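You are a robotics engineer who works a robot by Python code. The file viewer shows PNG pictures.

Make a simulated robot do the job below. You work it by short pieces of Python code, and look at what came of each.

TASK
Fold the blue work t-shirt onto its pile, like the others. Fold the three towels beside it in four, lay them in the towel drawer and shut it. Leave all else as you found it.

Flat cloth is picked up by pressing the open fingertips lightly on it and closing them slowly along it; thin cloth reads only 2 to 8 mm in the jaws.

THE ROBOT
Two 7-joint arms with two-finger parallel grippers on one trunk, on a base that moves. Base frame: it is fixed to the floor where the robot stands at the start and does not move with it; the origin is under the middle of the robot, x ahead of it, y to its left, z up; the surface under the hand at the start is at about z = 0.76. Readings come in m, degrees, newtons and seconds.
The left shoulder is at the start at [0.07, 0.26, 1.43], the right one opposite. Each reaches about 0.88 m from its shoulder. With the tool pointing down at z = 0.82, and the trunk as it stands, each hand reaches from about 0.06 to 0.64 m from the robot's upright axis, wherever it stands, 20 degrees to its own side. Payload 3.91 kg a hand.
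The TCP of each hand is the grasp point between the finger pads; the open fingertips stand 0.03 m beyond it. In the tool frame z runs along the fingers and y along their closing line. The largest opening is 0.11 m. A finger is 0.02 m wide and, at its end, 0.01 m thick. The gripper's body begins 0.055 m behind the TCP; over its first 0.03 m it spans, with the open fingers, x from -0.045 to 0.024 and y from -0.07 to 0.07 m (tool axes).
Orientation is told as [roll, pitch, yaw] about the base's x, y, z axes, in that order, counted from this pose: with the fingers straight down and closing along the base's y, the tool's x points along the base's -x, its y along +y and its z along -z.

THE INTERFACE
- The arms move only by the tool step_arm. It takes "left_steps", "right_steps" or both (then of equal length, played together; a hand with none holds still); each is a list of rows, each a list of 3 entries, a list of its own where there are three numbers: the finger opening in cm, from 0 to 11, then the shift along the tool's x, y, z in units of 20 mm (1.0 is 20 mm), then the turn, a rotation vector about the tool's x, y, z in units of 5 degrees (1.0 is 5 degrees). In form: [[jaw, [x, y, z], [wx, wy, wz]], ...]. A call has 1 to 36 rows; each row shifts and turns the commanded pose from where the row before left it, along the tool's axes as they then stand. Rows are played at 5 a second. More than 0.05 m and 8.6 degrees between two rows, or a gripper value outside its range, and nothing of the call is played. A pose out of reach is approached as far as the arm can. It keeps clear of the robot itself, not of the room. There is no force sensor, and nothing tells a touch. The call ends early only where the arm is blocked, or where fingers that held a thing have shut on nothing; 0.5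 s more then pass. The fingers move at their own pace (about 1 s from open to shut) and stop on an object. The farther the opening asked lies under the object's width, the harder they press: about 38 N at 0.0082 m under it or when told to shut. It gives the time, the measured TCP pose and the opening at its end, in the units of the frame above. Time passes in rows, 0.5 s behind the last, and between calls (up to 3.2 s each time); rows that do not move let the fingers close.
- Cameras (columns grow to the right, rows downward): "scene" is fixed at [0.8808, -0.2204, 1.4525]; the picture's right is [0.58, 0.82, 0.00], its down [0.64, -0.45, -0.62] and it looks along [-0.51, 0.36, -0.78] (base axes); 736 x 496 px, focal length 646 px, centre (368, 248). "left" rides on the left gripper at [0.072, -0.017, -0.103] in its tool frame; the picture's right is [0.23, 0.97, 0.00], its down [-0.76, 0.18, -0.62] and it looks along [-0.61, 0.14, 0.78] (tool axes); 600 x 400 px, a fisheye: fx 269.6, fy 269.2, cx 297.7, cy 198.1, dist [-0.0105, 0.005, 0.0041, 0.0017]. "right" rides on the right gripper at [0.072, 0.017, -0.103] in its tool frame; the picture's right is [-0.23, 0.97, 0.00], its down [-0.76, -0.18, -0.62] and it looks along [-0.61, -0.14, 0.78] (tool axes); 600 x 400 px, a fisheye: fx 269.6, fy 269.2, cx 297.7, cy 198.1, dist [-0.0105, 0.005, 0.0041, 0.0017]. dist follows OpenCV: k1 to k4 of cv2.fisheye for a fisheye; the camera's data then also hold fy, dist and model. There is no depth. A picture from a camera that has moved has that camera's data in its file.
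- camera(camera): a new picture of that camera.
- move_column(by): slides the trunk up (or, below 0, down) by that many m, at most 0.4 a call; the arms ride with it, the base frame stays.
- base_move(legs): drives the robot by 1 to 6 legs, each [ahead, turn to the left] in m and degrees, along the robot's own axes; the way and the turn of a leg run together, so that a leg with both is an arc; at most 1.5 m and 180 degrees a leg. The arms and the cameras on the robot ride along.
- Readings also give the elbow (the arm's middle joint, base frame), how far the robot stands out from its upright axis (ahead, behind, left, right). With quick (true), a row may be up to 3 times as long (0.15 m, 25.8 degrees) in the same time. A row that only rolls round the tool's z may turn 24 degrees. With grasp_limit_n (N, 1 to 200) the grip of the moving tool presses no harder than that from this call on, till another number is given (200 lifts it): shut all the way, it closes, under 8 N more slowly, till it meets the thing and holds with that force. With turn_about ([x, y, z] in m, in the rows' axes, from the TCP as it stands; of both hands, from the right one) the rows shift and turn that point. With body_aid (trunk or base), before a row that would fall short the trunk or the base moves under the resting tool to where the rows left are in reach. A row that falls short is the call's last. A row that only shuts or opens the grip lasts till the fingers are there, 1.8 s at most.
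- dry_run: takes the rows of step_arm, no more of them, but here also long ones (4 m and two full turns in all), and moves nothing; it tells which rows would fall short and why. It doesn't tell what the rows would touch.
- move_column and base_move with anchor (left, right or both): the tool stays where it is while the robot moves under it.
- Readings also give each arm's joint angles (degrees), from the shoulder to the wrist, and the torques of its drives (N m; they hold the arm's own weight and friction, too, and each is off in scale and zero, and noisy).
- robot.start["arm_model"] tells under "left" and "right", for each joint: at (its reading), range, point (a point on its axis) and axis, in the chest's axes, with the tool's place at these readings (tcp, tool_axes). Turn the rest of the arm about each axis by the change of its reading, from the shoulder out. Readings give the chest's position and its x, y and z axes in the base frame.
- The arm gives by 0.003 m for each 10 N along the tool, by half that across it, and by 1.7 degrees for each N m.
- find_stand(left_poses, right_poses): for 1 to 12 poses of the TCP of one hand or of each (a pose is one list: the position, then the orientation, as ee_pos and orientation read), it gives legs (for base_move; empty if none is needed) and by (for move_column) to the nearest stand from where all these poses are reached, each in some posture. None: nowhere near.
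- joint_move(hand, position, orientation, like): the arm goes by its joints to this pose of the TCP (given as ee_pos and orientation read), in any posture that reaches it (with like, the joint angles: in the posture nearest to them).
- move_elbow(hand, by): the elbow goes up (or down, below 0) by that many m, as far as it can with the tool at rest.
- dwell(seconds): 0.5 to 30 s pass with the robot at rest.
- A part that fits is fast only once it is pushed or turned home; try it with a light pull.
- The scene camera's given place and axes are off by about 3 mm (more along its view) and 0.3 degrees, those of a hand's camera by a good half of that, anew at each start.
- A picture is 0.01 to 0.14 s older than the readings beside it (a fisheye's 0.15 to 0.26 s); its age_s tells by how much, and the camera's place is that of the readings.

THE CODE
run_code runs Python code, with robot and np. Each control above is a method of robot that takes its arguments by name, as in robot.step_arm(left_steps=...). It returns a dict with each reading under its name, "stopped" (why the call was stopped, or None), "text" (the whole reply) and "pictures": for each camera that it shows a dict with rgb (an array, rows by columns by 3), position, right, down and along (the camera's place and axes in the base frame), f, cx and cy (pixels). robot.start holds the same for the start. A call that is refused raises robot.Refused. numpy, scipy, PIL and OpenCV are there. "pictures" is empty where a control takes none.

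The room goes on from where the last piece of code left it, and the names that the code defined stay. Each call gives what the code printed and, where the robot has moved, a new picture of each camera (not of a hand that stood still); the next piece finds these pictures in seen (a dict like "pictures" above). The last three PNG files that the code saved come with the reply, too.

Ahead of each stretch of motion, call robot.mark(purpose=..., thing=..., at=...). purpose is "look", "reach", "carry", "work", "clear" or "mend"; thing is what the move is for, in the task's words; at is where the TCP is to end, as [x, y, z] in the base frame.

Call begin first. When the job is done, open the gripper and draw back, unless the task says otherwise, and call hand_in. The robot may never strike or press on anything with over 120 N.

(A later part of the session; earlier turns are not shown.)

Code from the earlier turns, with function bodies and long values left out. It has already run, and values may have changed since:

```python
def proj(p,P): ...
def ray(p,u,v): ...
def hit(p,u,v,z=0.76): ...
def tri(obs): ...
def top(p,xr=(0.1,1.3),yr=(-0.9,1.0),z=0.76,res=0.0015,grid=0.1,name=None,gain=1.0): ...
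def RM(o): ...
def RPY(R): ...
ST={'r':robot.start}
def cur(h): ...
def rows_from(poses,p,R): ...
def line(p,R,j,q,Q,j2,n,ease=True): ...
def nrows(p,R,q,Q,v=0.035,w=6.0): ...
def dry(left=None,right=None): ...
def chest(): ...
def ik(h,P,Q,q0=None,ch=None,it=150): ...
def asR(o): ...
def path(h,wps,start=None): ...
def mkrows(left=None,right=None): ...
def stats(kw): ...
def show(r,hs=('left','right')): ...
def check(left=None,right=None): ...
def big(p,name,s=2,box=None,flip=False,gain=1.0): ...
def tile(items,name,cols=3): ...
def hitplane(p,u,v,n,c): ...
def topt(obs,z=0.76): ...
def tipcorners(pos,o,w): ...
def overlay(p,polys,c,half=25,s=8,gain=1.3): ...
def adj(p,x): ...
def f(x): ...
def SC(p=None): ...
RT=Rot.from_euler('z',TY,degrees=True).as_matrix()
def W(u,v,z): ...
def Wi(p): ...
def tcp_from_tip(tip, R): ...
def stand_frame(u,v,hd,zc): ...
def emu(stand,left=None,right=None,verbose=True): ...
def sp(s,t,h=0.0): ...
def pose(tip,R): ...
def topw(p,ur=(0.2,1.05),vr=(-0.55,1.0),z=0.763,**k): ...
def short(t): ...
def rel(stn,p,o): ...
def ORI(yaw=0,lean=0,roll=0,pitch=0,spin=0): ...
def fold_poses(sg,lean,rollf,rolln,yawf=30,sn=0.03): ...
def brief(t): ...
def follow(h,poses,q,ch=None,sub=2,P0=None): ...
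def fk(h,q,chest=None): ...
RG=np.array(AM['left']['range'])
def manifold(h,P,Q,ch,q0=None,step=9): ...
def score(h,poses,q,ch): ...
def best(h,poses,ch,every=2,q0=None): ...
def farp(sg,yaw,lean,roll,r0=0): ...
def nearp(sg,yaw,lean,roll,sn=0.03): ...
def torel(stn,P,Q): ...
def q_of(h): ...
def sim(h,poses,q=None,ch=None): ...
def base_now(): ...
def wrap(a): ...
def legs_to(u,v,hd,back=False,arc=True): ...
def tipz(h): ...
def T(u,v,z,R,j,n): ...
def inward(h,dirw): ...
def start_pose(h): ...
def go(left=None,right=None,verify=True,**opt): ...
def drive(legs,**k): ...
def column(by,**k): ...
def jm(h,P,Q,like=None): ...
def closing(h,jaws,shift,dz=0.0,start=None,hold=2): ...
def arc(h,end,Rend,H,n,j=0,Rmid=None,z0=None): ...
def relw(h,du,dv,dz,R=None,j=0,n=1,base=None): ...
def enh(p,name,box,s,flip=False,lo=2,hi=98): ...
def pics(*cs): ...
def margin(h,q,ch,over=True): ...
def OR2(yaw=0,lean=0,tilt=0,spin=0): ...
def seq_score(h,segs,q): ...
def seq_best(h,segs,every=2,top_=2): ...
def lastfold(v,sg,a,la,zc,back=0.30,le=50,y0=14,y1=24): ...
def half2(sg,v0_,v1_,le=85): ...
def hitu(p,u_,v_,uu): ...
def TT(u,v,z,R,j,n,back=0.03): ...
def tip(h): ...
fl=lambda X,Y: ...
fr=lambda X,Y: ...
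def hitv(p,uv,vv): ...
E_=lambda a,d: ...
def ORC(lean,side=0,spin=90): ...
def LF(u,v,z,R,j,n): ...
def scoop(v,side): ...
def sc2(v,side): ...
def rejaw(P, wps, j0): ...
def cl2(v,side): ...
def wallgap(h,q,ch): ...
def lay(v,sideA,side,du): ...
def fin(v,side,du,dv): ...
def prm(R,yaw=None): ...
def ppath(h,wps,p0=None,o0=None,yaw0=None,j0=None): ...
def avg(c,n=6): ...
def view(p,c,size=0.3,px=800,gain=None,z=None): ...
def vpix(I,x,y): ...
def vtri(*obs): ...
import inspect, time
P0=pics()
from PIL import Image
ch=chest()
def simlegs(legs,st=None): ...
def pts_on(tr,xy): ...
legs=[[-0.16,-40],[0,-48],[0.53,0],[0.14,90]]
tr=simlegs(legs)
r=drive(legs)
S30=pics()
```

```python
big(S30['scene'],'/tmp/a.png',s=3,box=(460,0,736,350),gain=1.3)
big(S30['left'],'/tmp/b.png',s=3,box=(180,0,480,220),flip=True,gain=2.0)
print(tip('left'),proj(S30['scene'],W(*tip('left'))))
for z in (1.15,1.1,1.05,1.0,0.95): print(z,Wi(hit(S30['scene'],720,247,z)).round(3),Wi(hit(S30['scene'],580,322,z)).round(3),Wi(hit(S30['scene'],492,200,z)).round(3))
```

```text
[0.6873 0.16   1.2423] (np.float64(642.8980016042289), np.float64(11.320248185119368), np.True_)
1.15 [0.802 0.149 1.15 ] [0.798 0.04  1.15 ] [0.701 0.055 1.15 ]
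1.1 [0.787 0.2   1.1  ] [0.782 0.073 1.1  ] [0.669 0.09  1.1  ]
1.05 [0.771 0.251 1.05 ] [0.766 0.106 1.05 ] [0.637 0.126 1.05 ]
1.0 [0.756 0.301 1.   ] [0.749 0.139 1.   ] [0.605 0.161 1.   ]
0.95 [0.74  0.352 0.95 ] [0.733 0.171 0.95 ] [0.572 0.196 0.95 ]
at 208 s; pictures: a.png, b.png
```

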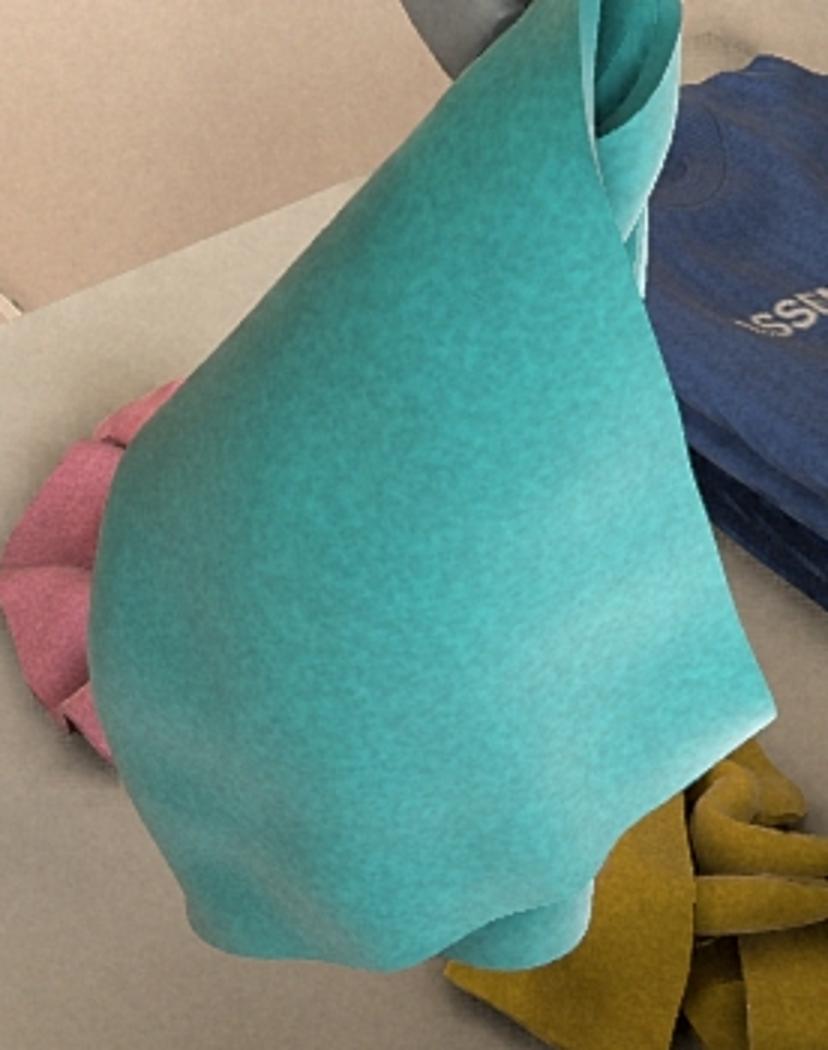

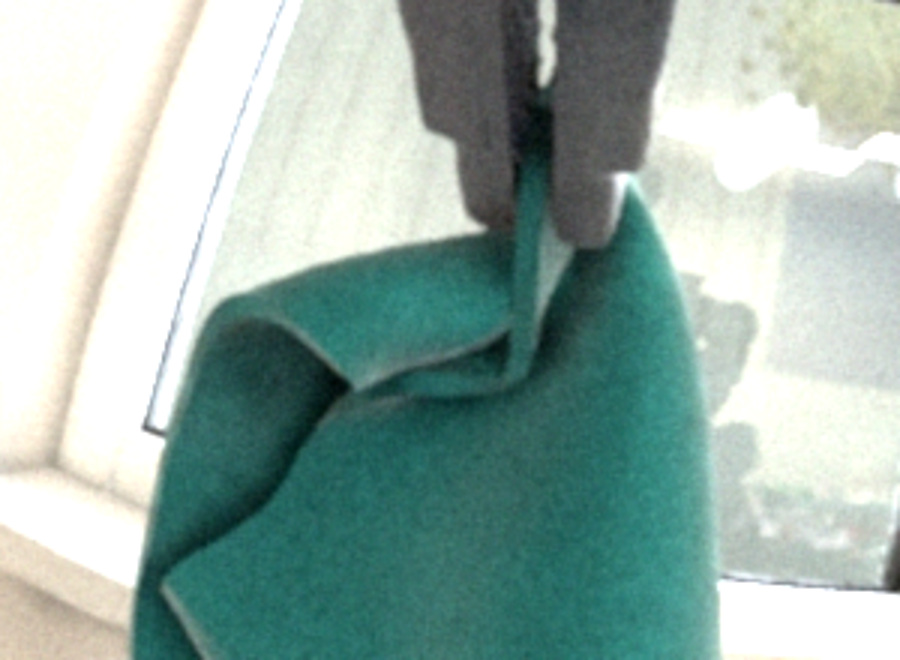

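```python
X,res=tri([(S30['scene'],720,247),(S30['left'],425,25)]);print(Wi(X),res)
for spin,yaw in((-90,-65),(-70,-65),(-90,-50)):
    L=ppath('left',[(0.53,0.06,1.20,(yaw,75,0,spin),0,14)],yaw0=-9)
    sim('left',L)
for yaw,lean in((75,80),(60,80),(85,80)):
    R_=ppath('right',[(0.47,-0.24,1.01,(yaw,lean,0,0),5,14)],yaw0=35)
    q=sim('right',R_)
    print(best('right',R_[-1:],chest())[:2],[ (np.round(q),margin('right',q,chest())) for q in manifold('right',R_[-1][0],R_[-1][1],chest())[::3]])
```

```text
[0.7824 0.2303 1.0964] [0.01880904255567039, 0.018807739704976095]
left margin 1.0 j5 at 1 / 14 end [ 25.1  18.6  -0.1 132.8 -83.  -14.7 -17.2] elbow [0.333 0.347 1.074] min elbow z 1.059
left margin 1.0 j5 at 1 / 14 end [ 25.1  18.6  -0.1 132.8 -83.  -14.7   2.8] elbow [0.333 0.347 1.074] min elbow z 1.055
left margin 1.0 j5 at 3 / 14 end [ 22.3  15.5  -2.4 143.  -83.  -34.2  -7.1] elbow [0.318 0.328 1.059] min elbow z 1.048
right margin -51.9 reach at 13 / 14 end [   2.2  -22.     7.8  129.    68.  -114.  -132.3] elbow [ 0.163 -0.145  1.034] min elbow z 1.015
(-99, 'nosol') []
right margin -42.3 reach at 13 / 14 end [   0.1  -16.8    2.7  135.    83.  -114.  -129.9] elbow [ 0.148 -0.174  1.023] min elbow z 1.015
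(-99, 'nosol') []
right margin -52.8 reach at 12 / 14 end [  39.8  -22.    81.9   74.1    9.5 -114.  -143. ] elbow [ 0.352 -0.183  1.11 ] min elbow z 1.014
(-99, 'nosol') []
at 208 s; pictures: none, as the robot has not moved
```

```python
L=ppath('left',[(0.53,0.06,1.20,(-65,75,0,-90),0,14)],yaw0=-9)
print(prm(cur('left')[1],-9),prm(cur('left')[1]))
for o in follow('left',L,q_of('left'),chest()): print(o)
```

```text
[-9, np.float64(74.14763897991578), np.float64(5.013559759160982), np.float64(5.776508929313373)] [np.float64(-7.578463496703662), np.float64(74.2098763241946), 0, np.float64(0.565809637352496)]
(array([ 24.2, -12.2,  10.8, 128.7, -51.5, -75.5,  24.9]), 0.0014, 0.4, array([0.319, 0.153, 1.059]))
(array([ 31.7,   5.6,   1.2, 130.3, -83. , -69.4,  68.8]), 0.0, 0.0, array([0.371, 0.262, 1.081]))
(array([ 31.8,  10.3,  -1.8, 131.9, -83. , -64.2,  66.8]), 0.0, 0.0, array([0.372, 0.29 , 1.085]))
(array([ 31.2,  12.5,  -2.3, 133.1, -82.9, -59.1,  61.3]), 0.0, 0.0, array([0.368, 0.305, 1.085]))
(array([ 30.3,  13.7,  -1.8, 134.1, -83. , -54.1,  54.4]), 0.0, 0.0, array([0.363, 0.313, 1.084]))
(array([ 29.4,  14.6,  -1.1, 134.8, -83. , -49.2,  46.9]), 0.0, 0.0, array([0.358, 0.32 , 1.082]))
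(array([ 28.5,  15.3,  -0.4, 135.3, -83. , -44.3,  39.2]), 0.0, 0.0, array([0.353, 0.325, 1.079]))
(array([ 27.7,  15.9,   0.3, 135.5, -82.9, -39.6,  31.4]), 0.0, 0.0, array([0.348, 0.33 , 1.078]))
(array([ 26.9,  16.4,   0.8, 135.5, -83. , -35. ,  23.4]), 0.0, 0.0, array([0.344, 0.333, 1.076]))
(array([ 26.3,  16.9,   1.2, 135.3, -83. , -30.6,  15.4]), 0.0, 0.0, array([0.34 , 0.337, 1.075]))
(array([ 25.8,  17.3,   1.2, 134.9, -83. , -26.3,   7.3]), 0.0, 0.0, array([0.337, 0.34 , 1.074]))
(array([ 25.5,  17.8,   1.1, 134.3, -83. , -22.2,  -0.8]), 0.0, 0.0, array([0.335, 0.342, 1.073]))
(array([ 25.2,  18.2,   0.6, 133.6, -83. , -18.4,  -9. ]), 0.0, 0.0, array([0.334, 0.345, 1.073]))
(array([ 25.1,  18.6,  -0.1, 132.8, -83. , -14.7, -17.2]), 0.0, 0.0, array([0.333, 0.347, 1.074]))
at 208 s; pictures: none, as the robot has not moved
```

```python
c,C=chest();p,R,pts,axs=fk('left',q_of('left'));print(q_of('left'),C@p+c,RPY(C@R),cur('left')[0],L[0][0],RPY(L[0][1]),RPY(L[1][1]))
J=np.r_[np.cross(axs,p-pts).T,0.3*axs.T];print(np.linalg.svd(J)[1]);print(axs.round(2))
```

```text
[ 32.2  21.1 -35.3 127.5  16.6 -76.9  21.1] [0.6685 0.1147 1.2511] [ -2.0305 -74.2314  -9.7619] [0.6689 0.1151 1.2505] [0.6577 0.1108 1.2474] [ 20.0461 -73.218  -36.7476] [ 37.3387 -70.1208 -59.04  ]
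[0.8412 0.6888 0.4915 0.245  0.15   0.0085]
[[ 0.   -1.   -0.  ]
 [ 0.85 -0.    0.53]
 [-0.5  -0.36  0.79]
 [-0.33 -0.76 -0.56]
 [-0.88  0.04  0.47]
 [-0.22 -0.91 -0.34]
 [-0.95  0.13  0.27]]
at 208 s; pictures: none, as the robot has not moved
```

```python
rng=np.random.default_rng(0)
def sols(h,P,Q,ch=None,n=14):
    ch=ch if ch is not None else chest();sg=1 if h=='left' else -1;out=[]
    for k in range(n):
        s0=[rng.uniform(-20,60),rng.uniform(0,60),sg*rng.uniform(-70,20),rng.uniform(50,130),rng.uniform(-60,60),rng.uniform(-90,40),rng.uniform(-120,120)]
        o=ik(h,P,Q,q0=s0,ch=ch,it=50)
        if o[1]<0.002 and o[2]<0.5 and not any(np.abs(o[0]-q).max()<14 for q in out):
            out+=manifold(h,P,Q,ch,q0=o[0])
    return [q for q in out if q[1]<85]
def smin(h,q):
    p,R,pts,axs=fk(h,q);return np.linalg.svd(np.r_[np.cross(axs,p-pts).T,0.3*axs.T])[1][-1]
def bestq(h,P,Q,ch=None,k=3,n=10):
    ch=ch if ch is not None else chest()
    S=sols(h,P,Q,ch,n);S=sorted(S,key=lambda q:-(min(margin(h,q,ch)[0],25)+min(smin(h,q),0.07)*200-0.05*abs(q[1]-25)))
    return [(q.round(0),round(margin(h,q,ch)[0]),margin(h,q,ch)[1],round(smin(h,q),3)) for q in S[:k]]
def PZ(u,v,z,*o):
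    R=OR2(*o);return W(u,v,z)-0.03*R[:,2],R
def jpath(h,q1,n,j,q0=None,ch=None):
    c,C=ch if ch is not None else chest();q0=q_of(h) if q0 is None else np.array(q0,float);out=[]
    for i in range(1,n+1):
        t=i/n;t=0.5*t+0.25-0.25*np.cos(np.pi*t)
        p,R,_,_=fk(h,q0+(np.array(q1)-q0)*t);out.append((C@p+c,C@R,j))
    return out
t0=time.time()
for o in((-65,75,0,-90),(-45,80,0,-90),(-30,80,0,-90),(-30,80,0,90)):
    print('L',o,bestq('left',*PZ(0.56,0.04,1.20,*o),k=2))
for pos in((0.50,-0.2,1.03),(0.52,-0.07,1.05)):
  for o in((75,80,0,0),(60,80,0,0),(45,80,0,0),(60,100,0,0)):
    print('R',pos,o,bestq('right',*PZ(*pos,*o),k=2))
print(time.time()-t0)
```

```text
L (-65, 75, 0, -90) [(array([ 31.,  29., -20., 126., -62., -16., -20.]), 18, 'j4', np.float64(0.114)), (array([ 33.,  32., -25., 127., -56., -16., -20.]), 17, 'j4', np.float64(0.114))]
L (-45, 80, 0, -90) [(array([ 24.,  31., -33., 136., -32., -43., -30.]), 8, 'j4', np.float64(0.069)), (array([ 22.,  27., -28., 136., -38., -43., -30.]), 8, 'j4', np.float64(0.068))]
L (-30, 80, 0, -90) [(array([ 108.,    4., -139.,  140.,  -47., -100.,   94.]), 4, 'j4', np.float64(0.047)), (array([ 105.,    7., -134.,  140.,  -53.,  -99.,   92.]), 4, 'j4', np.float64(0.045))]
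code4:28: RuntimeWarning: divide by zero encountered in scalar divide
  dq=np.degrees(dq);dq*=min(1,12/np.abs(dq).max())
L (-30, 80, 0, 90) [(array([ 108.,    4., -139.,  140.,  -47., -100.,  -86.]), 4, 'j4', np.float64(0.047)), (array([ 105.,    7., -134.,  140.,  -53.,  -99.,  -88.]), 4, 'j4', np.float64(0.045))]
R (0.5, -0.2, 1.03) (75, 80, 0, 0) [(array([  5.,  43., -13., 103., -55.,  23.,  29.]), 29, 'j5', np.float64(0.116)), (array([  6.,  46., -19., 104., -49.,  25.,  30.]), 35, 'j5', np.float64(0.117))]
R (0.5, -0.2, 1.03) (60, 80, 0, 0) [(array([ -8.,  31.,   4., 113., -56.,   8.,  30.]), 28, 'j5', np.float64(0.133)), (array([ -8.,  35.,  -0., 113., -50.,   9.,  31.]), 31, 'j4', np.float64(0.134))]
R (0.5, -0.2, 1.03) (45, 80, 0, 0) [(array([-15.,  17.,  14., 121., -54.,  -5.,  27.]), 23, 'j4', np.float64(0.133)), (array([-16.,  21.,   9., 121., -48.,  -4.,  28.]), 23, 'j4', np.float64(0.134))]
R (0.5, -0.2, 1.03) (60, 100, 0, 0) [(array([ -8.,  24.,   5.,  98., -56.,  30.,  15.]), 28, 'j5', np.float64(0.115)), (array([ -8.,  27.,   0.,  98., -50.,  32.,  17.]), 34, 'j5', np.float64(0.117))]
R (0.52, -0.07, 1.05) (75, 80, 0, 0) [(array([ 11.,  26., -16., 108., -58.,   4.,  32.]), 26, 'j5', np.float64(0.132)), (array([ 13.,  30., -22., 108., -53.,   5.,  34.]), 31, 'j5', np.float64(0.133))]
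R (0.52, -0.07, 1.05) (60, 80, 0, 0) [(array([  2.,  25., -17., 117., -43., -10.,  32.]), 27, 'j4', np.float64(0.133)), (array([  3.,  28., -22., 118., -37.,  -9.,  34.]), 26, 'j4', np.float64(0.135))]
R (0.52, -0.07, 1.05) (45, 80, 0, 0) [(array([  55.,   39., -125.,  123.,   58.,  -25.,   36.]), 21, 'j4', np.float64(0.103)), (array([ -5.,  24., -26., 124., -20., -22.,  24.]), 20, 'j4', np.float64(0.119))]
R (0.52, -0.07, 1.05) (60, 100, 0, 0) [(array([ -0.,  26., -25., 105., -26.,  18.,  22.]), 39, 'j4', np.float64(0.133)), (array([ -2.,  22., -20., 105., -32.,  18.,  20.]), 38, 'j2', np.float64(0.132))]
1.464566946029663
at 208 s; pictures: none, as the robot has not moved
```

```python
qL=ik('left',*PZ(0.56,0.04,1.20,-65,75,0,-90),q0=[33,32,-25,127,-56,-16,-20])[0]
qR=ik('right',*PZ(0.49,-0.24,1.01,72,80,0,0),q0=[6,46,-19,104,-49,25,30])[0]
print(qL,qR)
L=jpath('left',qL,18,0);Rr=jpath('right',qR,18,5)
for o in follow('left',L,q_of('left'))[::2]:print(o)
for o in follow('right',Rr,q_of('right'))[::2]:print(o)
print(np.array([Wi(p+0.03*R[:,2]) for p,R,_ in L])[::2].round(3));print(np.array([Wi(p+0.03*R[:,2]) for p,R,_ in Rr])[::2].round(3))
check(L,Rr)
```

```text
[ 33.   32.3 -25.  126.6 -56.2 -15.9 -20. ] [  0.6  49.1 -16.  100.7 -46.4  29.2  27.1]
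(array([ 32.4,  21.7, -35.4, 127.5,  14.7, -75. ,  19.9]), 0.0, 0.0, array([0.366, 0.348, 1.097]))
(array([ 33.5,  24.1, -36.5, 127.4,   9.6, -69.8,  17.6]), 0.0, 0.0, array([0.37 , 0.362, 1.105]))
(array([ 35.3,  27.3, -38.7, 127.3,   4.6, -63. ,  13.6]), 0.0, 0.0, array([0.374, 0.38 , 1.118]))
(array([ 37.4,  30.9, -41.5, 127.2,  -0.9, -54.9,   8.4]), 0.0, 0.0, array([0.379, 0.4  , 1.133]))
(array([ 39.6,  34.5, -44.4, 127.1,  -6.9, -46.2,   2.7]), 0.0, 0.0, array([0.382, 0.42 , 1.15 ]))
(array([ 41.9,  38. , -47.4, 127.1, -13.1, -37.4,  -3. ]), 0.0, 0.0, array([0.384, 0.439, 1.167]))
(array([ 44.1,  41.1, -50.2, 127. , -19. , -29.1,  -8.4]), 0.0, 0.0, array([0.384, 0.454, 1.183]))
(array([ 46. ,  43.6, -52.5, 127. , -24.2, -22.1, -13. ]), 0.0, 0.0, array([0.383, 0.467, 1.197]))
(array([ 47.5,  45.5, -54.3, 127. , -28.2, -16.6, -16.6]), 0.0, 0.0, array([0.383, 0.476, 1.207]))
(array([  1.3,  -5.3, -13.1, 129.6,  70. , -96.5, -90.7]), 0.0001, 0.0, array([ 0.151, -0.24 ,  1.01 ]))
(array([  2.3,   1.6, -16.3, 126.9,  65.7, -85.6, -82.5]), 0.0, 0.0, array([ 0.154, -0.284,  1.008]))
(array([  0.9,  -5.7,  -3.1, 123.9,  41. , -69.7, -77.1]), 0.0, 0.0, array([ 0.149, -0.243,  1.009]))
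(array([ -0.1,   0.4,  -0.6, 120.1,  18.2, -52.9, -57.7]), 0.0, 0.0, array([ 0.139, -0.284,  1.007]))
(array([ -0.6,   9.4,  -1.1, 115.8,   0.1, -35.3, -39.3]), 0.0, 0.0, array([ 0.132, -0.343,  1.012]))
(array([ -0.8,  19. ,  -2.1, 111.2, -16.8, -18. , -21.5]), 0.0, 0.0, array([ 0.127, -0.403,  1.027]))
(array([ -0.8,  27.8,  -3.4, 107. , -32.1,  -2. ,  -5.1]), 0.0, 0.0, array([ 0.123, -0.456,  1.049]))
(array([ -0.8,  35.2,  -4.6, 103.3, -45. ,  11.7,   8.7]), 0.0, 0.0, array([ 0.121, -0.497,  1.074]))
(array([ -0.6,  40.8,  -5.6, 100.4, -54.8,  22.2,  19.2]), 0.0, 0.0, array([ 0.12 , -0.526,  1.096]))
[[0.688 0.157 1.249]
 [0.69  0.147 1.263]
 [0.688 0.13  1.276]
 [0.68  0.108 1.284]
 [0.664 0.083 1.282]
 [0.642 0.061 1.269]
 [0.616 0.046 1.248]
 [0.59  0.04  1.226]
 [0.569 0.039 1.207]]
[[ 0.522 -0.193  0.988]
 [ 0.551 -0.251  0.985]
 [ 0.593 -0.307  1.006]
 [ 0.638 -0.331  1.044]
 [ 0.666 -0.31   1.074]
 [ 0.66  -0.264  1.073]
 [ 0.619 -0.231  1.048]
 [ 0.562 -0.223  1.023]
 [ 0.51  -0.233  1.012]]
{'left_steps': (18, np.float64(0.0159), np.float64(8.5)), 'right_steps': (18, np.float64(0.0326), np.float64(10.9))}
every row is in reach
at 211 s; pictures: scene
```

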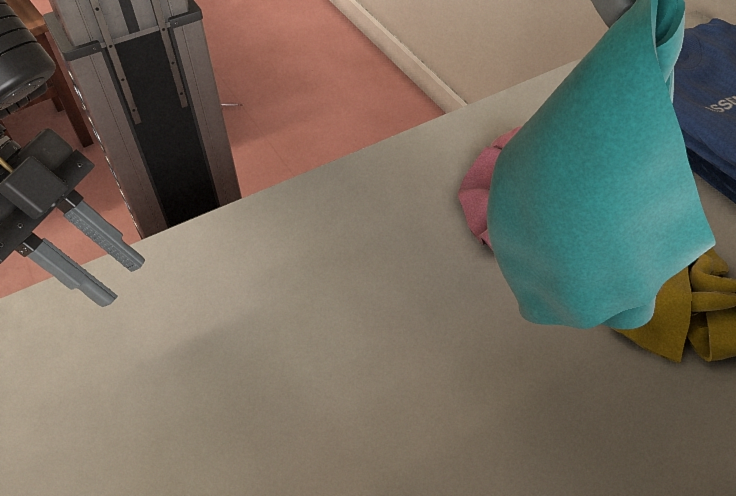

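```python
def straighten(h,Ps,a=0.6):
    p0,_=start_pose(h);p1=Ps[-1][0];n=len(Ps);out=[]
    for i,(p,R,j) in enumerate(Ps):
        t=(i+1)/n;t=0.5*t+0.25-0.25*np.cos(np.pi*t)
        out.append(((1-a)*p+a*(p0+(p1-p0)*t),R,j))
    return out
L=straighten('left',jpath('left',qL,24,0),0.6);Rr=straighten('right',jpath('right',qR,24,5),0.5)
sim('left',L);sim('right',Rr)
if check(L,Rr):
    robot.mark(purpose='reach',thing='teal towel',at=[float(a) for a in Rr[-1][0]])
    r=go(L,Rr);show(r)
```

```text
left margin 14.7 j4 at 8 / 24 end [ 52.7  48.1 -62.6 127.1 -24.2 -14.5 -17.4] elbow [0.389 0.487 1.231] min elbow z 1.101
right margin -56.2 reach at 23 / 24 end [  78.4   13.3 -146.   143.   -78.7 -114.   171. ] elbow [ 0.463 -0.375  1.285] min elbow z 1.007
{'left_steps': (24, np.float64(0.0093), np.float64(6.4)), 'right_steps': (24, np.float64(0.0136), np.float64(8.2))}
right hand would fall short: row 13, 14, 15, 16, 17, 18, 19, 20, 21, 22, 23, 24 (row 13: joint 3, 6 at its end (1 is at the shoulder); short by 0.001 m and 3.0 degrees; another posture of the arm reaches the last pose; with body_aid the robot looks for a place from which the rows are in reach)
at 212 s; pictures: scene
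```

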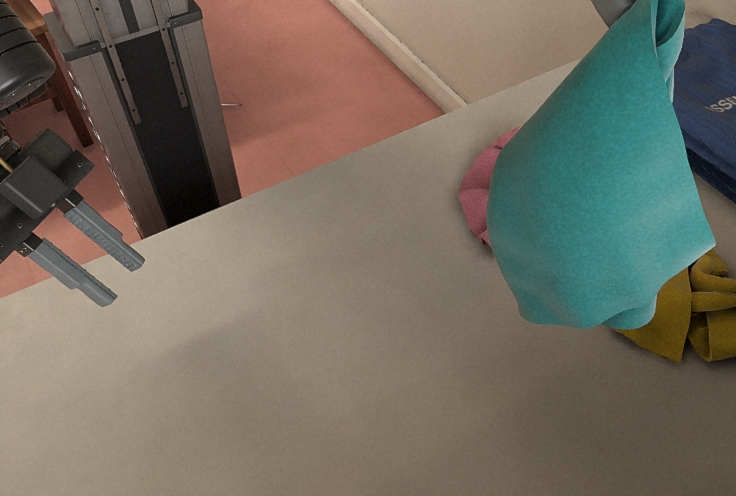

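```python
Rr=jpath('right',qR,24,5)
sim('left',L);sim('right',Rr)
if check(L,Rr):
    robot.mark(purpose='reach',thing='teal towel',at=[float(a) for a in Rr[-1][0]])
    r=go(L,Rr);show(r)
```

```text
left margin 14.7 j4 at 8 / 24 end [ 52.7  48.1 -62.6 127.1 -24.2 -14.5 -17.4] elbow [0.389 0.487 1.231] min elbow z 1.101
right margin 9.9 j2 at 0 / 24 end [ -0.6  43.4  -6.8  99.5 -57.4  26.4  23.4] elbow [ 0.119 -0.538  1.107] min elbow z 1.007
{'left_steps': (24, np.float64(0.0093), np.float64(6.4)), 'right_steps': (24, np.float64(0.0246), np.float64(8.2))}
every row is in reach
left err mm [-0.4  0.2 -0.1]
right err mm [-0.7  0.  -0.3]
left [0.5509, 0.0263, 1.2079] [74.9, -0.2, -159.2] w 0.0049 q [53.2, 48.3, -63.4, 127.1, -23.8, -14.4, -17.1] elb [0.389, 0.487, 1.234]
right [0.4594, -0.3026, 1.0153] [-0.5, -80.1, 68.0] w 0.0502 q [-1.0, 40.7, -2.9, 98.9, -61.8, 24.9, 21.8] elb [0.118, -0.526, 1.098]
t 216.9 stopped None base [0.058, -0.0189, -4.0] chest [0.0571, -0.0153, 1.386]
left [0.5509, 0.0263, 1.2079] [74.9, -0.2, -159.2] w 0.0049 q [53.2, 48.3, -63.4, 127.1, -23.8, -14.4, -17.1] elb [0.389, 0.487, 1.234]
right [0.4594, -0.3026, 1.0153] [-0.5, -80.1, 68.0] w 0.0502 q [-1.0, 40.7, -2.9, 98.9, -61.8, 24.9, 21.8] elb [0.118, -0.526, 1.098]
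t 216.9 stopped None base [0.058, -0.0189, -4.0] chest [0.0571, -0.0153, 1.386]
at 217 s; pictures: scene, right, left
```

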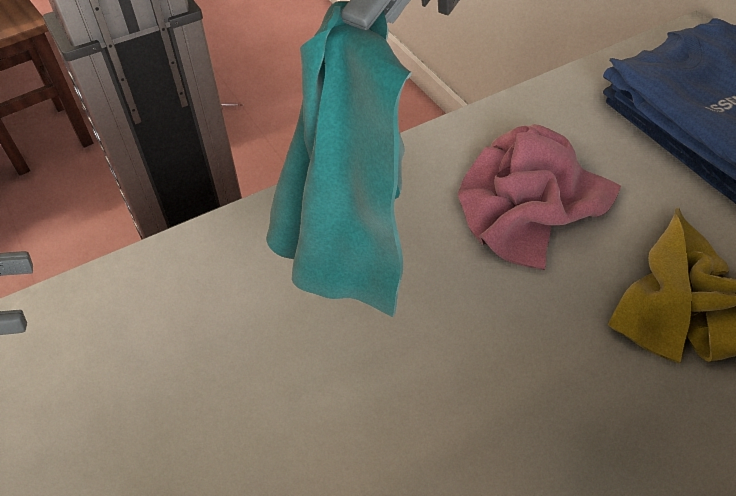

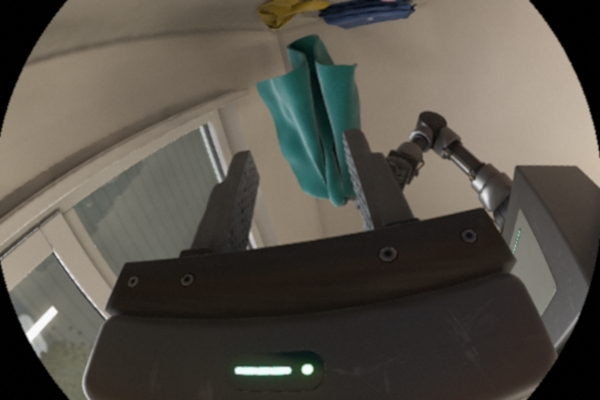

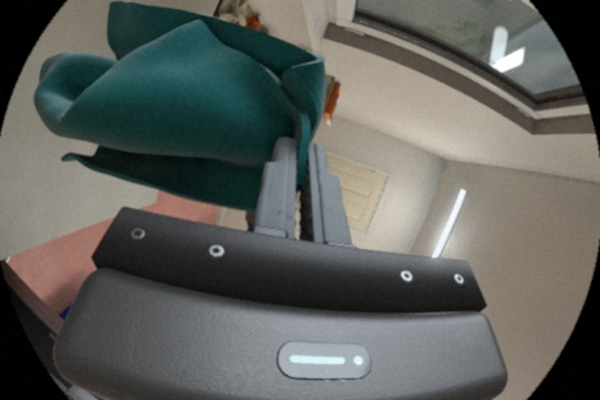

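```python
S31=pics()
c0=(0.55,0.02,1.04)
V=[view(S31[c],c0,0.45,700) for c in('scene','right','left')]
tile(V[:2],'/tmp/a.png',2);V[2].save('/tmp/b.png')
```

```text
at 220 s; pictures: a.png, b.png
```

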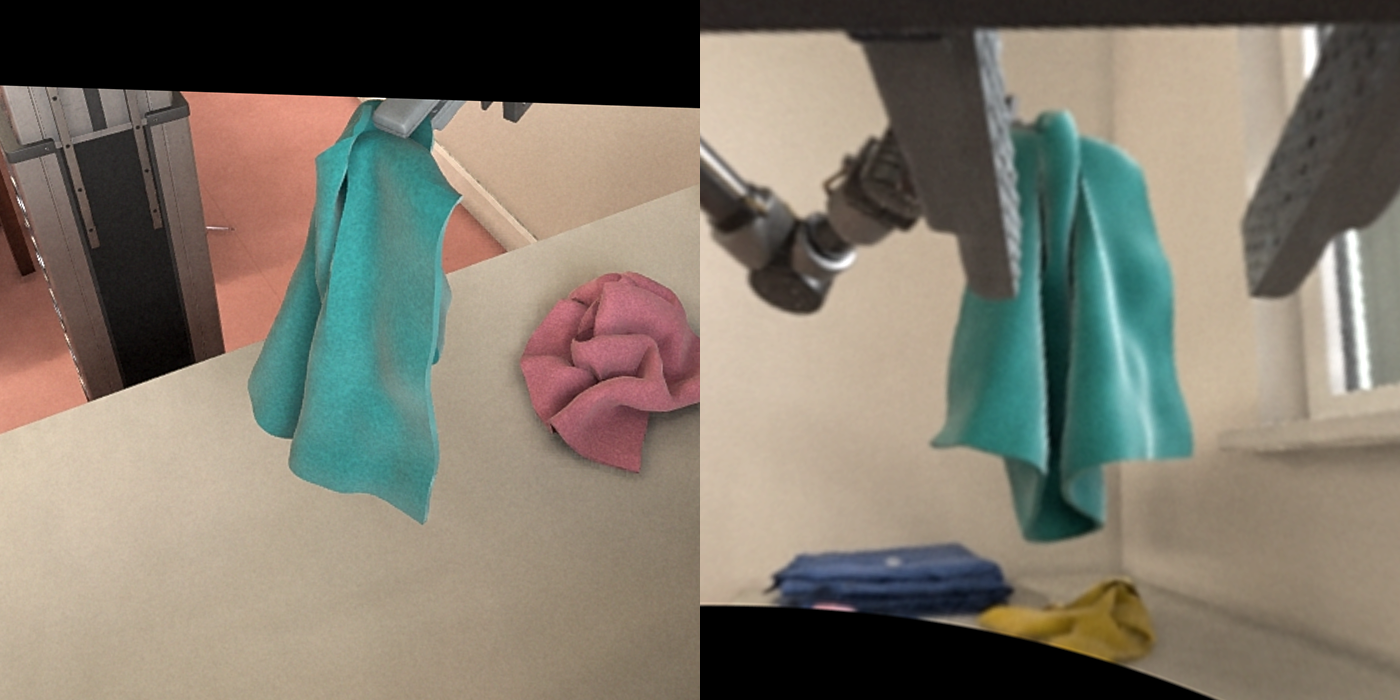

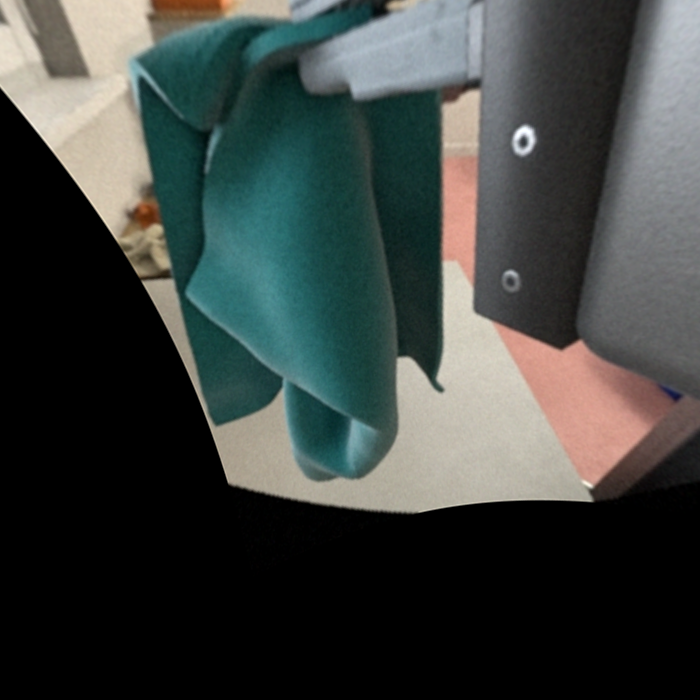

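```python
Vs,Vr,Vl=V
print('K1',vtri((Vs,425,524),(Vr,492,456),(Vl,213,425)))
print('K2',vtri((Vr,230,444),(Vl,441,391)))
print('K3',vtri((Vs,461,200),(Vl,133,62)),vtri((Vs,461,200),(Vl,133,62),(Vr,440,162)))
print('fold1 bottom',vtri((Vs,291,465),(Vr,365,485)))
print('fold2 bottom',vtri((Vs,262,430),(Vr,343,470)))
print(tip('left'))
V2=[view(S31[c],(0.55,0.0,0.98),0.26,700) for c in('scene','right')]
tile(V2,'/tmp/a.png',2)
```

```text
K1 (array([0.6512, 0.0217, 0.9738]), array([0.0006, 0.0007, 0.0009]))
K2 (array([0.476 , 0.0138, 0.9781]), array([0.0009, 0.0009]))
K3 (array([0.6175, 0.0451, 1.1957]), array([0., 0.])) (array([0.6225, 0.041 , 1.1952]), array([0.0043, 0.0036, 0.0062]))
fold1 bottom (array([ 0.5493, -0.0264,  0.9521]), array([0.0056, 0.0056]))
fold2 bottom (array([ 0.528 , -0.0376,  0.9638]), array([0.0007, 0.0007]))
[0.5597 0.0403 1.2001]
at 220 s; pictures: a.png
```

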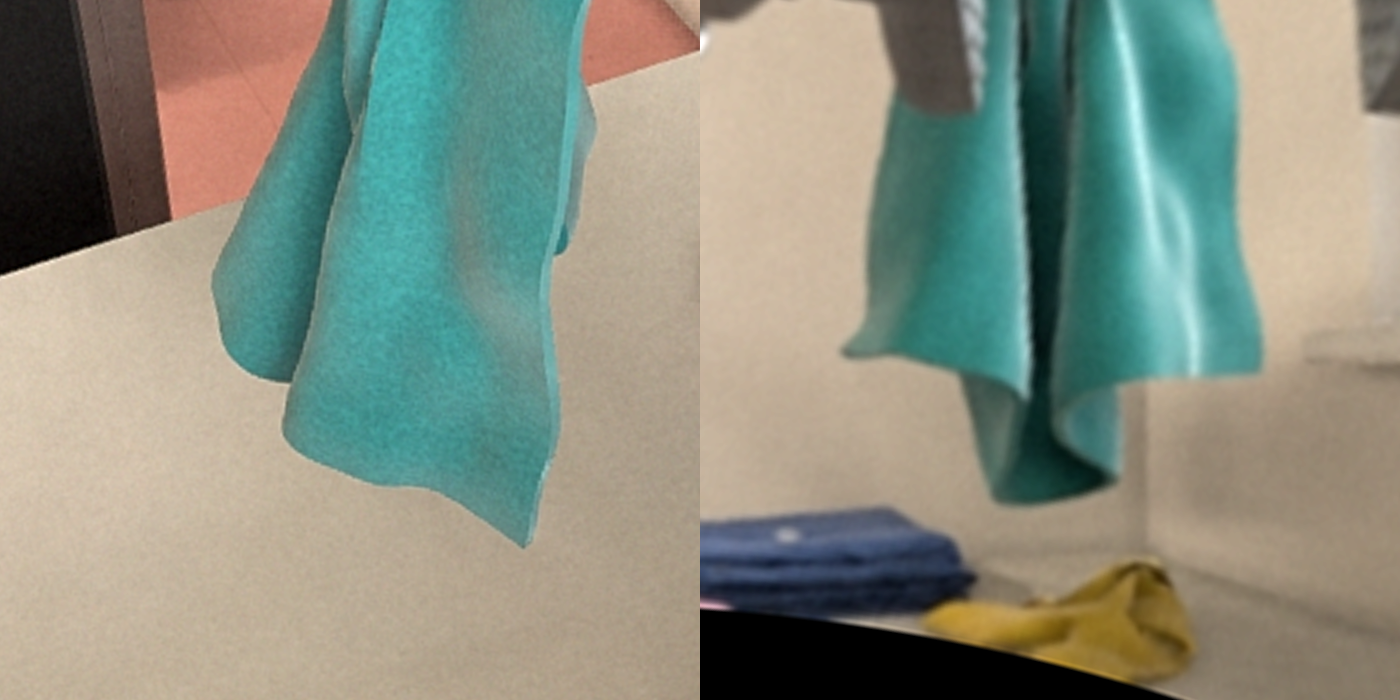

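```python
for pos,o in(((0.68,0.08,1.22),(-10,75,0,-90)),((0.70,0.10,1.22),(0,75,0,-90)),((0.70,0.10,1.22),(0,85,0,-90)),((0.72,0.12,1.24),(10,85,0,-90))):
    L=ppath('left',[(*pos,o,0,12)],yaw0=-65);print(pos,o,bestq('left',*PZ(*pos,*o),k=1));q=sim('left',L);print(smin('left',q))
for pos in((0.55,-0.06,1.0),(0.68,0.02,1.0)):
  for o in((25,90,0,0),(25,110,0,0),(40,100,0,0)):
    Rr=ppath('right',[(*pos,o,5,12)],yaw0=72);print(pos,o,end=' ');sim('right',Rr)
```

```text
(0.68, 0.08, 1.22) (-10, 75, 0, -90) [(array([  89.,   25., -124.,  123.,   58.,  -82.,  -30.]), 21, 'j4', np.float64(0.015))]
left margin 1.0 j5 at 11 / 12 end [  46.6   15.2  -70.6  121.3   83.   -71.9 -108.8] elbow [0.427 0.291 1.138] min elbow z 1.138
0.01745068207136185
(0.7, 0.1, 1.22) (0, 75, 0, -90) [(array([ 70.,  28., -80., 119., -27., -90.,  18.]), 25, 'j6', np.float64(0.04))]
left margin 1.0 j5 at 10 / 12 end [  33.6   -4.1  -44.8  116.1   83.   -59.7 -137. ] elbow [0.367 0.175 1.085] min elbow z 1.085
0.047148668066441815
(0.7, 0.1, 1.22) (0, 85, 0, -90) [(array([  98.,   20., -126.,  118.,   -8.,  -95.,   41.]), 20, 'j6', np.float64(0.058))]
left margin 14.0 j4 at 3 / 12 end [  28.4    2.5  -48.1  115.9   65.1  -48.4 -115.2] elbow [0.342 0.219 1.063] min elbow z 1.061
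0.06996120142445976
(0.72, 0.12, 1.24) (10, 85, 0, -90) [(array([  88.,   23., -108.,  114.,   -9., -100.,   27.]), 15, 'j6', np.float64(0.074))]
left margin 8.2 j5 at 11 / 12 end [  32.4   -4.8  -44.8  109.9   75.8  -43.2 -126.3] elbow [0.36  0.171 1.081] min elbow z 1.067
0.08654917922274961
(0.55, -0.06, 1.0) (25, 90, 0, 0) right margin 4.5 elbcol at 11 / 12 end [-17.   -8.5  -7.9 107.1 -19.3  -4.6  -9.4] elbow [ 0.033 -0.214  1.02 ] min elbow z 1.013
(0.55, -0.06, 1.0) (25, 110, 0, 0) right margin 8.1 elbcol at 11 / 12 end [-12.3  -7.3  -6.8  89.3 -24.3  28.2 -13.6] elbow [ 0.063 -0.225  1.013] min elbow z 1.011
(0.55, -0.06, 1.0) (40, 100, 0, 0) right margin 18.2 j2 at 11 / 12 end [ -9.5   2.2  -7.8  96.9 -31.8  12.8  -0.7] elbow [ 0.076 -0.288  1.008] min elbow z 1.008
(0.68, 0.02, 1.0) (25, 90, 0, 0) right margin 2.0 j2 at 11 / 12 end [  4.5 -14.  -13.6  82.8  -9.5  -2.7 -12.2] elbow [ 0.174 -0.185  1.024] min elbow z 1.008
(0.68, 0.02, 1.0) (25, 110, 0, 0) right margin 2.6 j2 at 11 / 12 end [ 10.3 -13.4 -11.1  61.5 -16.9  32.5 -15.9] elbow [ 0.211 -0.193  1.031] min elbow z 1.008
(0.68, 0.02, 1.0) (40, 100, 0, 0) right margin 11.1 j2 at 11 / 12 end [ 12.   -4.9 -14.   70.9 -25.9  14.9  -4.4] elbow [ 0.219 -0.247  1.024] min elbow z 1.016
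at 220 s; pictures: none, as the robot has not moved
```

```python
L=ppath('left',[(0.69,0.09,1.22,(0,88,0,-90),0,14)],yaw0=-65)
Rr=ppath('right',[(0.50,-0.20,1.01,(62,88,0,0),5,5),(0.585,-0.085,1.01,(42,100,0,0),5,9)],yaw0=72)
sim('left',L);sim('right',Rr)
if check(L,Rr):
    robot.mark(purpose='reach',thing='teal towel',at=[float(a) for a in Rr[-1][0]])
    r=go(L,Rr)
```

```text
left margin 13.6 j4 at 4 / 14 end [  24.5    0.   -46.5  116.4   61.2  -42.5 -115.7] elbow [0.319 0.205 1.051] min elbow z 1.049
right margin 21.5 j2 at 13 / 14 end [ -3.8   5.5  -5.9  94.1 -34.7  13.1   4.1] elbow [ 0.112 -0.313  1.008] min elbow z 1.008
{'left_steps': (14, np.float64(0.0093), np.float64(4.7)), 'right_steps': (14, np.float64(0.0211), np.float64(2.6))}
every row is in reach
left err mm [-0.9  0.8 -0.1]
right err mm [-0.6  0.5  0.4]
left [0.6639, 0.0422, 1.2209] [87.9, 0.3, -94.3] w 0.0049 q [24.9, 0.4, -47.2, 116.8, 62.1, -42.9, -116.2] elb [0.321, 0.207, 1.051]
right [0.5533, -0.1452, 1.0052] [-179.5, -79.8, -142.6] w 0.0502 q [-3.9, 5.8, -6.4, 94.4, -34.1, 13.3, 4.4] elb [0.112, -0.315, 1.007]
t 224.4 stopped None base [0.058, -0.0189, -4.0] chest [0.0569, -0.0153, 1.3851]
at 224 s; pictures: scene, right, left
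```

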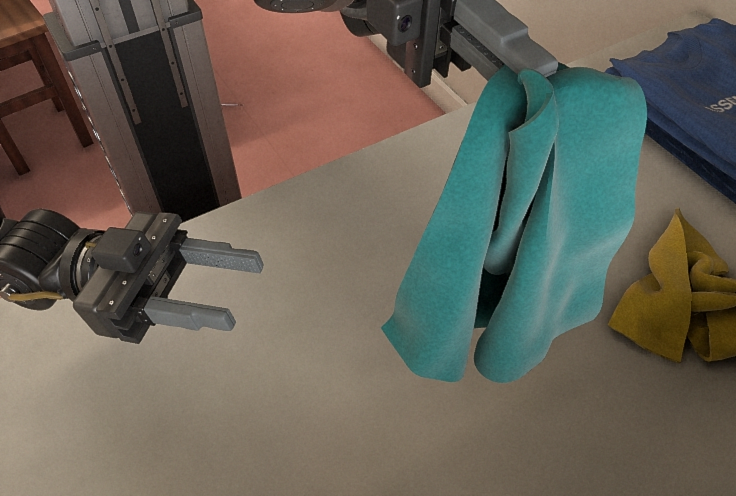

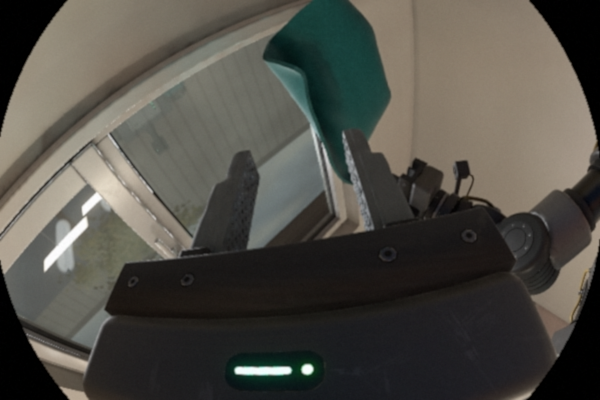

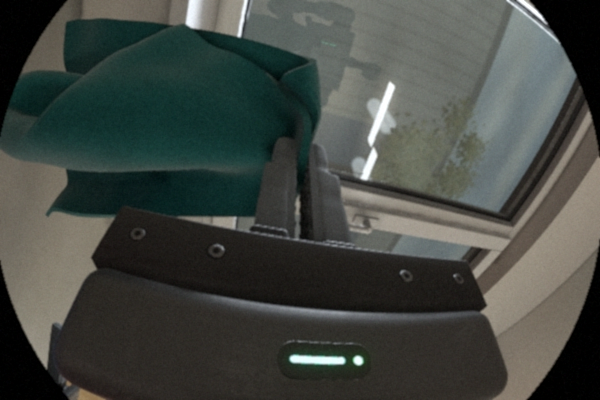

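```python
S32=pics()
V=[view(S32[c],(0.68,0.01,1.02),0.22,600) for c in('scene','right','left')]
tile(V,'/tmp/a.png',3)
```

```text
at 228 s; pictures: a.png
```

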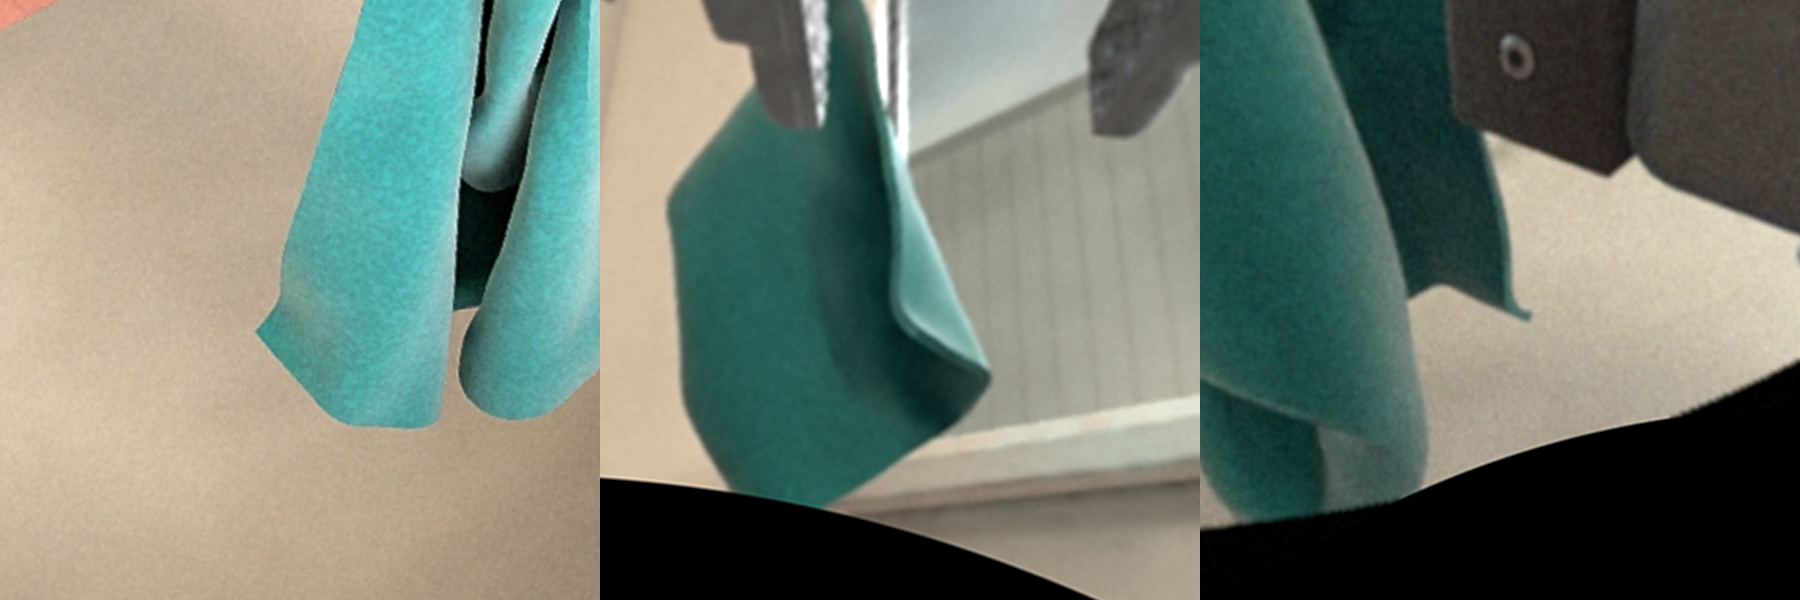

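```python
Vs,Vr,Vl=V
def vproj(I,X):
    p,t,r_,dn,size,px=I.info['geo'];o=np.asarray(p['position']);d=W(*X)-o;n=t-o;P=o+d*(n@n)/(d@n)
    return np.round([((P-t)@r_/size+.5)*(px-1),((P-t)@dn/size+.5)*(px-1)])
def epi(Ia,xy,Ib,curve):
    """point on ray of Ia that falls on the polyline of Ib"""
    best_=None
    for a,b in zip(curve[:-1],curve[1:]):
        for t in np.linspace(0,1,25):
            X,res=vtri((Ia,*xy),(Ib,a[0]+(b[0]-a[0])*t,a[1]+(b[1]-a[1])*t))
            if best_ is None or res[0]<best_[1][0]:best_=(X,res)
    return best_
K,res=vtri((Vs,256,331),(Vl,330,318));print(K,res,vproj(Vr,K))
K_,res=vtri((Vs,280,295),(Vl,306,295));print(K_,res,vproj(Vr,K_))
print('edge up',epi(Vs,(330,100),Vr,[(262,0),(285,150),(296,290)]))
print('bottom',epi(Vl,(243,286),Vs,[(256,331),(345,425),(440,425)]))
print('bottom2',epi(Vr,(355,425),Vs,[(256,331),(345,425),(440,425)]),epi(Vr,(390,375),Vs,[(256,331),(345,425),(440,425)]))
print(tip('right'))
```

```text
[ 0.674  -0.0041  1.0034] [0.0016 0.0016] [320. 329.]
[0.6769 0.0063 1.0219] [0.0024 0.0024] [302. 290.]
edge up (array([0.6791, 0.0227, 1.1217]), array([0.0001, 0.0001]))
bottom (array([ 0.7193, -0.0011,  0.9962]), array([0.0001, 0.0001]))
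bottom2 (array([0.7356, 0.026 , 0.9857]), array([0., 0.])) (array([0.7265, 0.002 , 1.0005]), array([0., 0.]))
[ 0.5844 -0.0845  1.0105]
at 228 s; pictures: none, as the robot has not moved
```

```python
o=(28,100,0,0);d=RT.T@OR2(*o)[:,2];G=np.array([0.705,0.005,1.019])
Rr=ppath('right',[(*(G-0.06*d+np.array([0,-0.003,0])),(31,100,0,0),4.2,5),(*G,o,4.2,6)],yaw0=42)
Rr+=[(Rr[-1][0],Rr[-1][1],j) for j in(4.2,0)]
sim('right',Rr)
if check(None,Rr):
    robot.mark(purpose='reach',thing='teal towel',at=[float(a) for a in Rr[-1][0]])
    r=go(None,Rr)
```

```text
right margin 4.5 j2 at 10 / 13 end [ 10.1 -11.5  -9.6  74.4 -17.6  10.7 -10.3] elbow [ 0.209 -0.206  1.026] min elbow z 1.005
{'right_steps': (13, np.float64(0.0215), np.float64(9.7))}
every row is in reach
Traceback (most recent call last):
  File "code103", line 7, in <module>
    r=go(None,Rr)
  File "code29", line 7, in go
    r=_go(left,right,verify,**opt)
  File "code6", line 40, in go
    r=robot.step_arm(**kw,**opt);ST['r']=r
Refused: row 1 steps farther than a row can; nothing moved
at 230 s; pictures: scene
```

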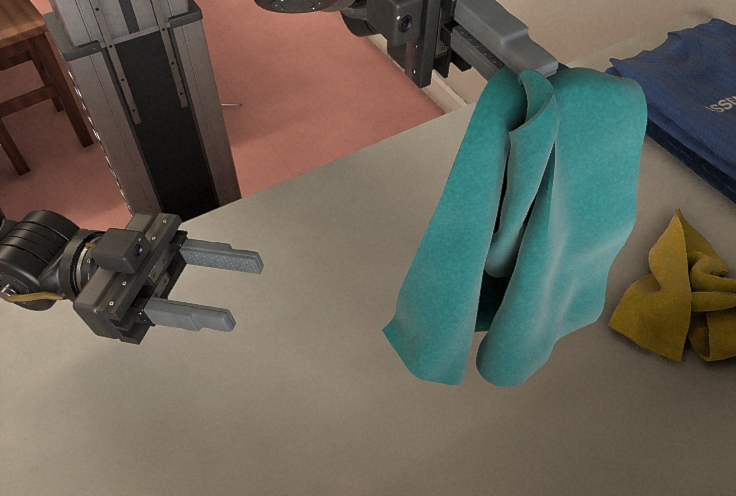

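```python
Rr=ppath('right',[(*(G-0.06*d+np.array([0,-0.003,0])),(31,100,0,0),4.2,5),(*G,o,4.2,6)])
Rr+=[(Rr[-1][0],Rr[-1][1],j) for j in(4.2,0)]
sim('right',Rr)
if check(None,Rr):
    r=go(None,Rr)
```

```text
right margin 4.4 j2 at 10 / 13 end [ 10.1 -11.6  -9.5  74.3 -17.8  10.7 -10.4] elbow [ 0.209 -0.205  1.027] min elbow z 1.006
{'right_steps': (13, np.float64(0.0214), np.float64(2.9))}
every row is in reach
right err mm [ 0.5  0.1 -0.2]
right [0.6769, -0.0585, 1.0136] [179.4, -79.8, -155.6] w 0.0027 q [10.7, -8.6, -15.5, 74.6, -11.8, 11.9, -5.7] elb [0.212, -0.222, 1.025]
t 233.2 stopped None base [0.058, -0.0189, -4.0] chest [0.0575, -0.0152, 1.3854]
at 233 s; pictures: scene, right
```

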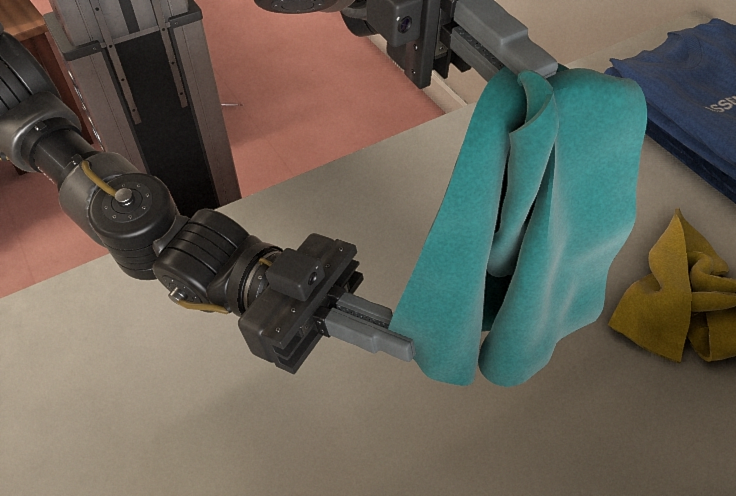

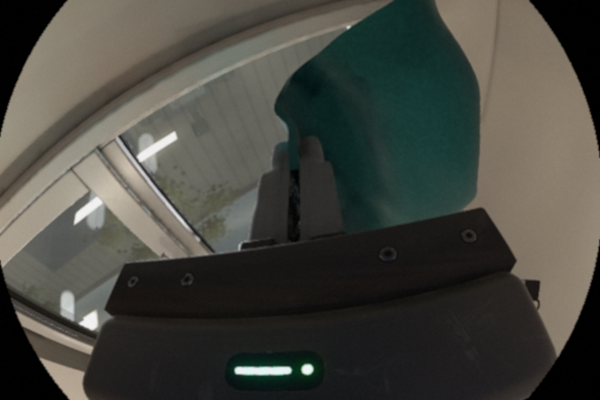

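```python
Rr=ppath('right',[(0.675,-0.06,1.12,(30,92,0,45),0,6),(0.64,-0.07,1.22,(35,85,0,90),0,7),(0.635,-0.06,1.235,(36,85,0,90),0,4),(0.62,-0.02,1.25,(40,85,0,90),0,14)])
L=ppath('left',[(0.665,0.11,1.215,(-12,88,0,-90),0,6),(0.64,0.125,1.19,(-25,88,0,-85),0,6),(0.635,0.127,1.185,(-27,88,0,-82),4.2,4),(0.575,0.17,1.13,(-38,88,0,-50),4.2,7),(0.51,0.17,1.02,(-48,88,0,0),4.2,8)])
sim('right',Rr);sim('left',L)
print([round(float(np.linalg.norm(a[0]+.03*a[1][:,2]-b[0]-.03*b[1][:,2])),3) for a,b in zip(L,Rr)])
check(L,Rr)
```

```text
right margin 10.1 j2 at 0 / 31 end [ 29.5  17.3 -31.7 128.4 -28.  -49.6 -39.4] elbow [ 0.305 -0.391  1.08 ] min elbow z 1.015
left margin 16.7 j4 at 9 / 31 end [  5.9  54.2 -56.2 112.5  15.3  11.4  37.3] elbow [0.207 0.528 1.146] min elbow z 1.049
[0.211, 0.205, 0.202, 0.2, 0.198, 0.195, 0.191, 0.189, 0.188, 0.19, 0.193, 0.196, 0.198, 0.198, 0.197, 0.196, 0.197, 0.203, 0.212, 0.222, 0.233, 0.242, 0.248, 0.253, 0.259, 0.266, 0.274, 0.284, 0.294, 0.306, 0.318]
{'left_steps': (31, np.float64(0.0182), np.float64(7.1)), 'right_steps': (31, np.float64(0.0245), np.float64(8.7))}
every row is in reach
at 234 s; pictures: scene
```

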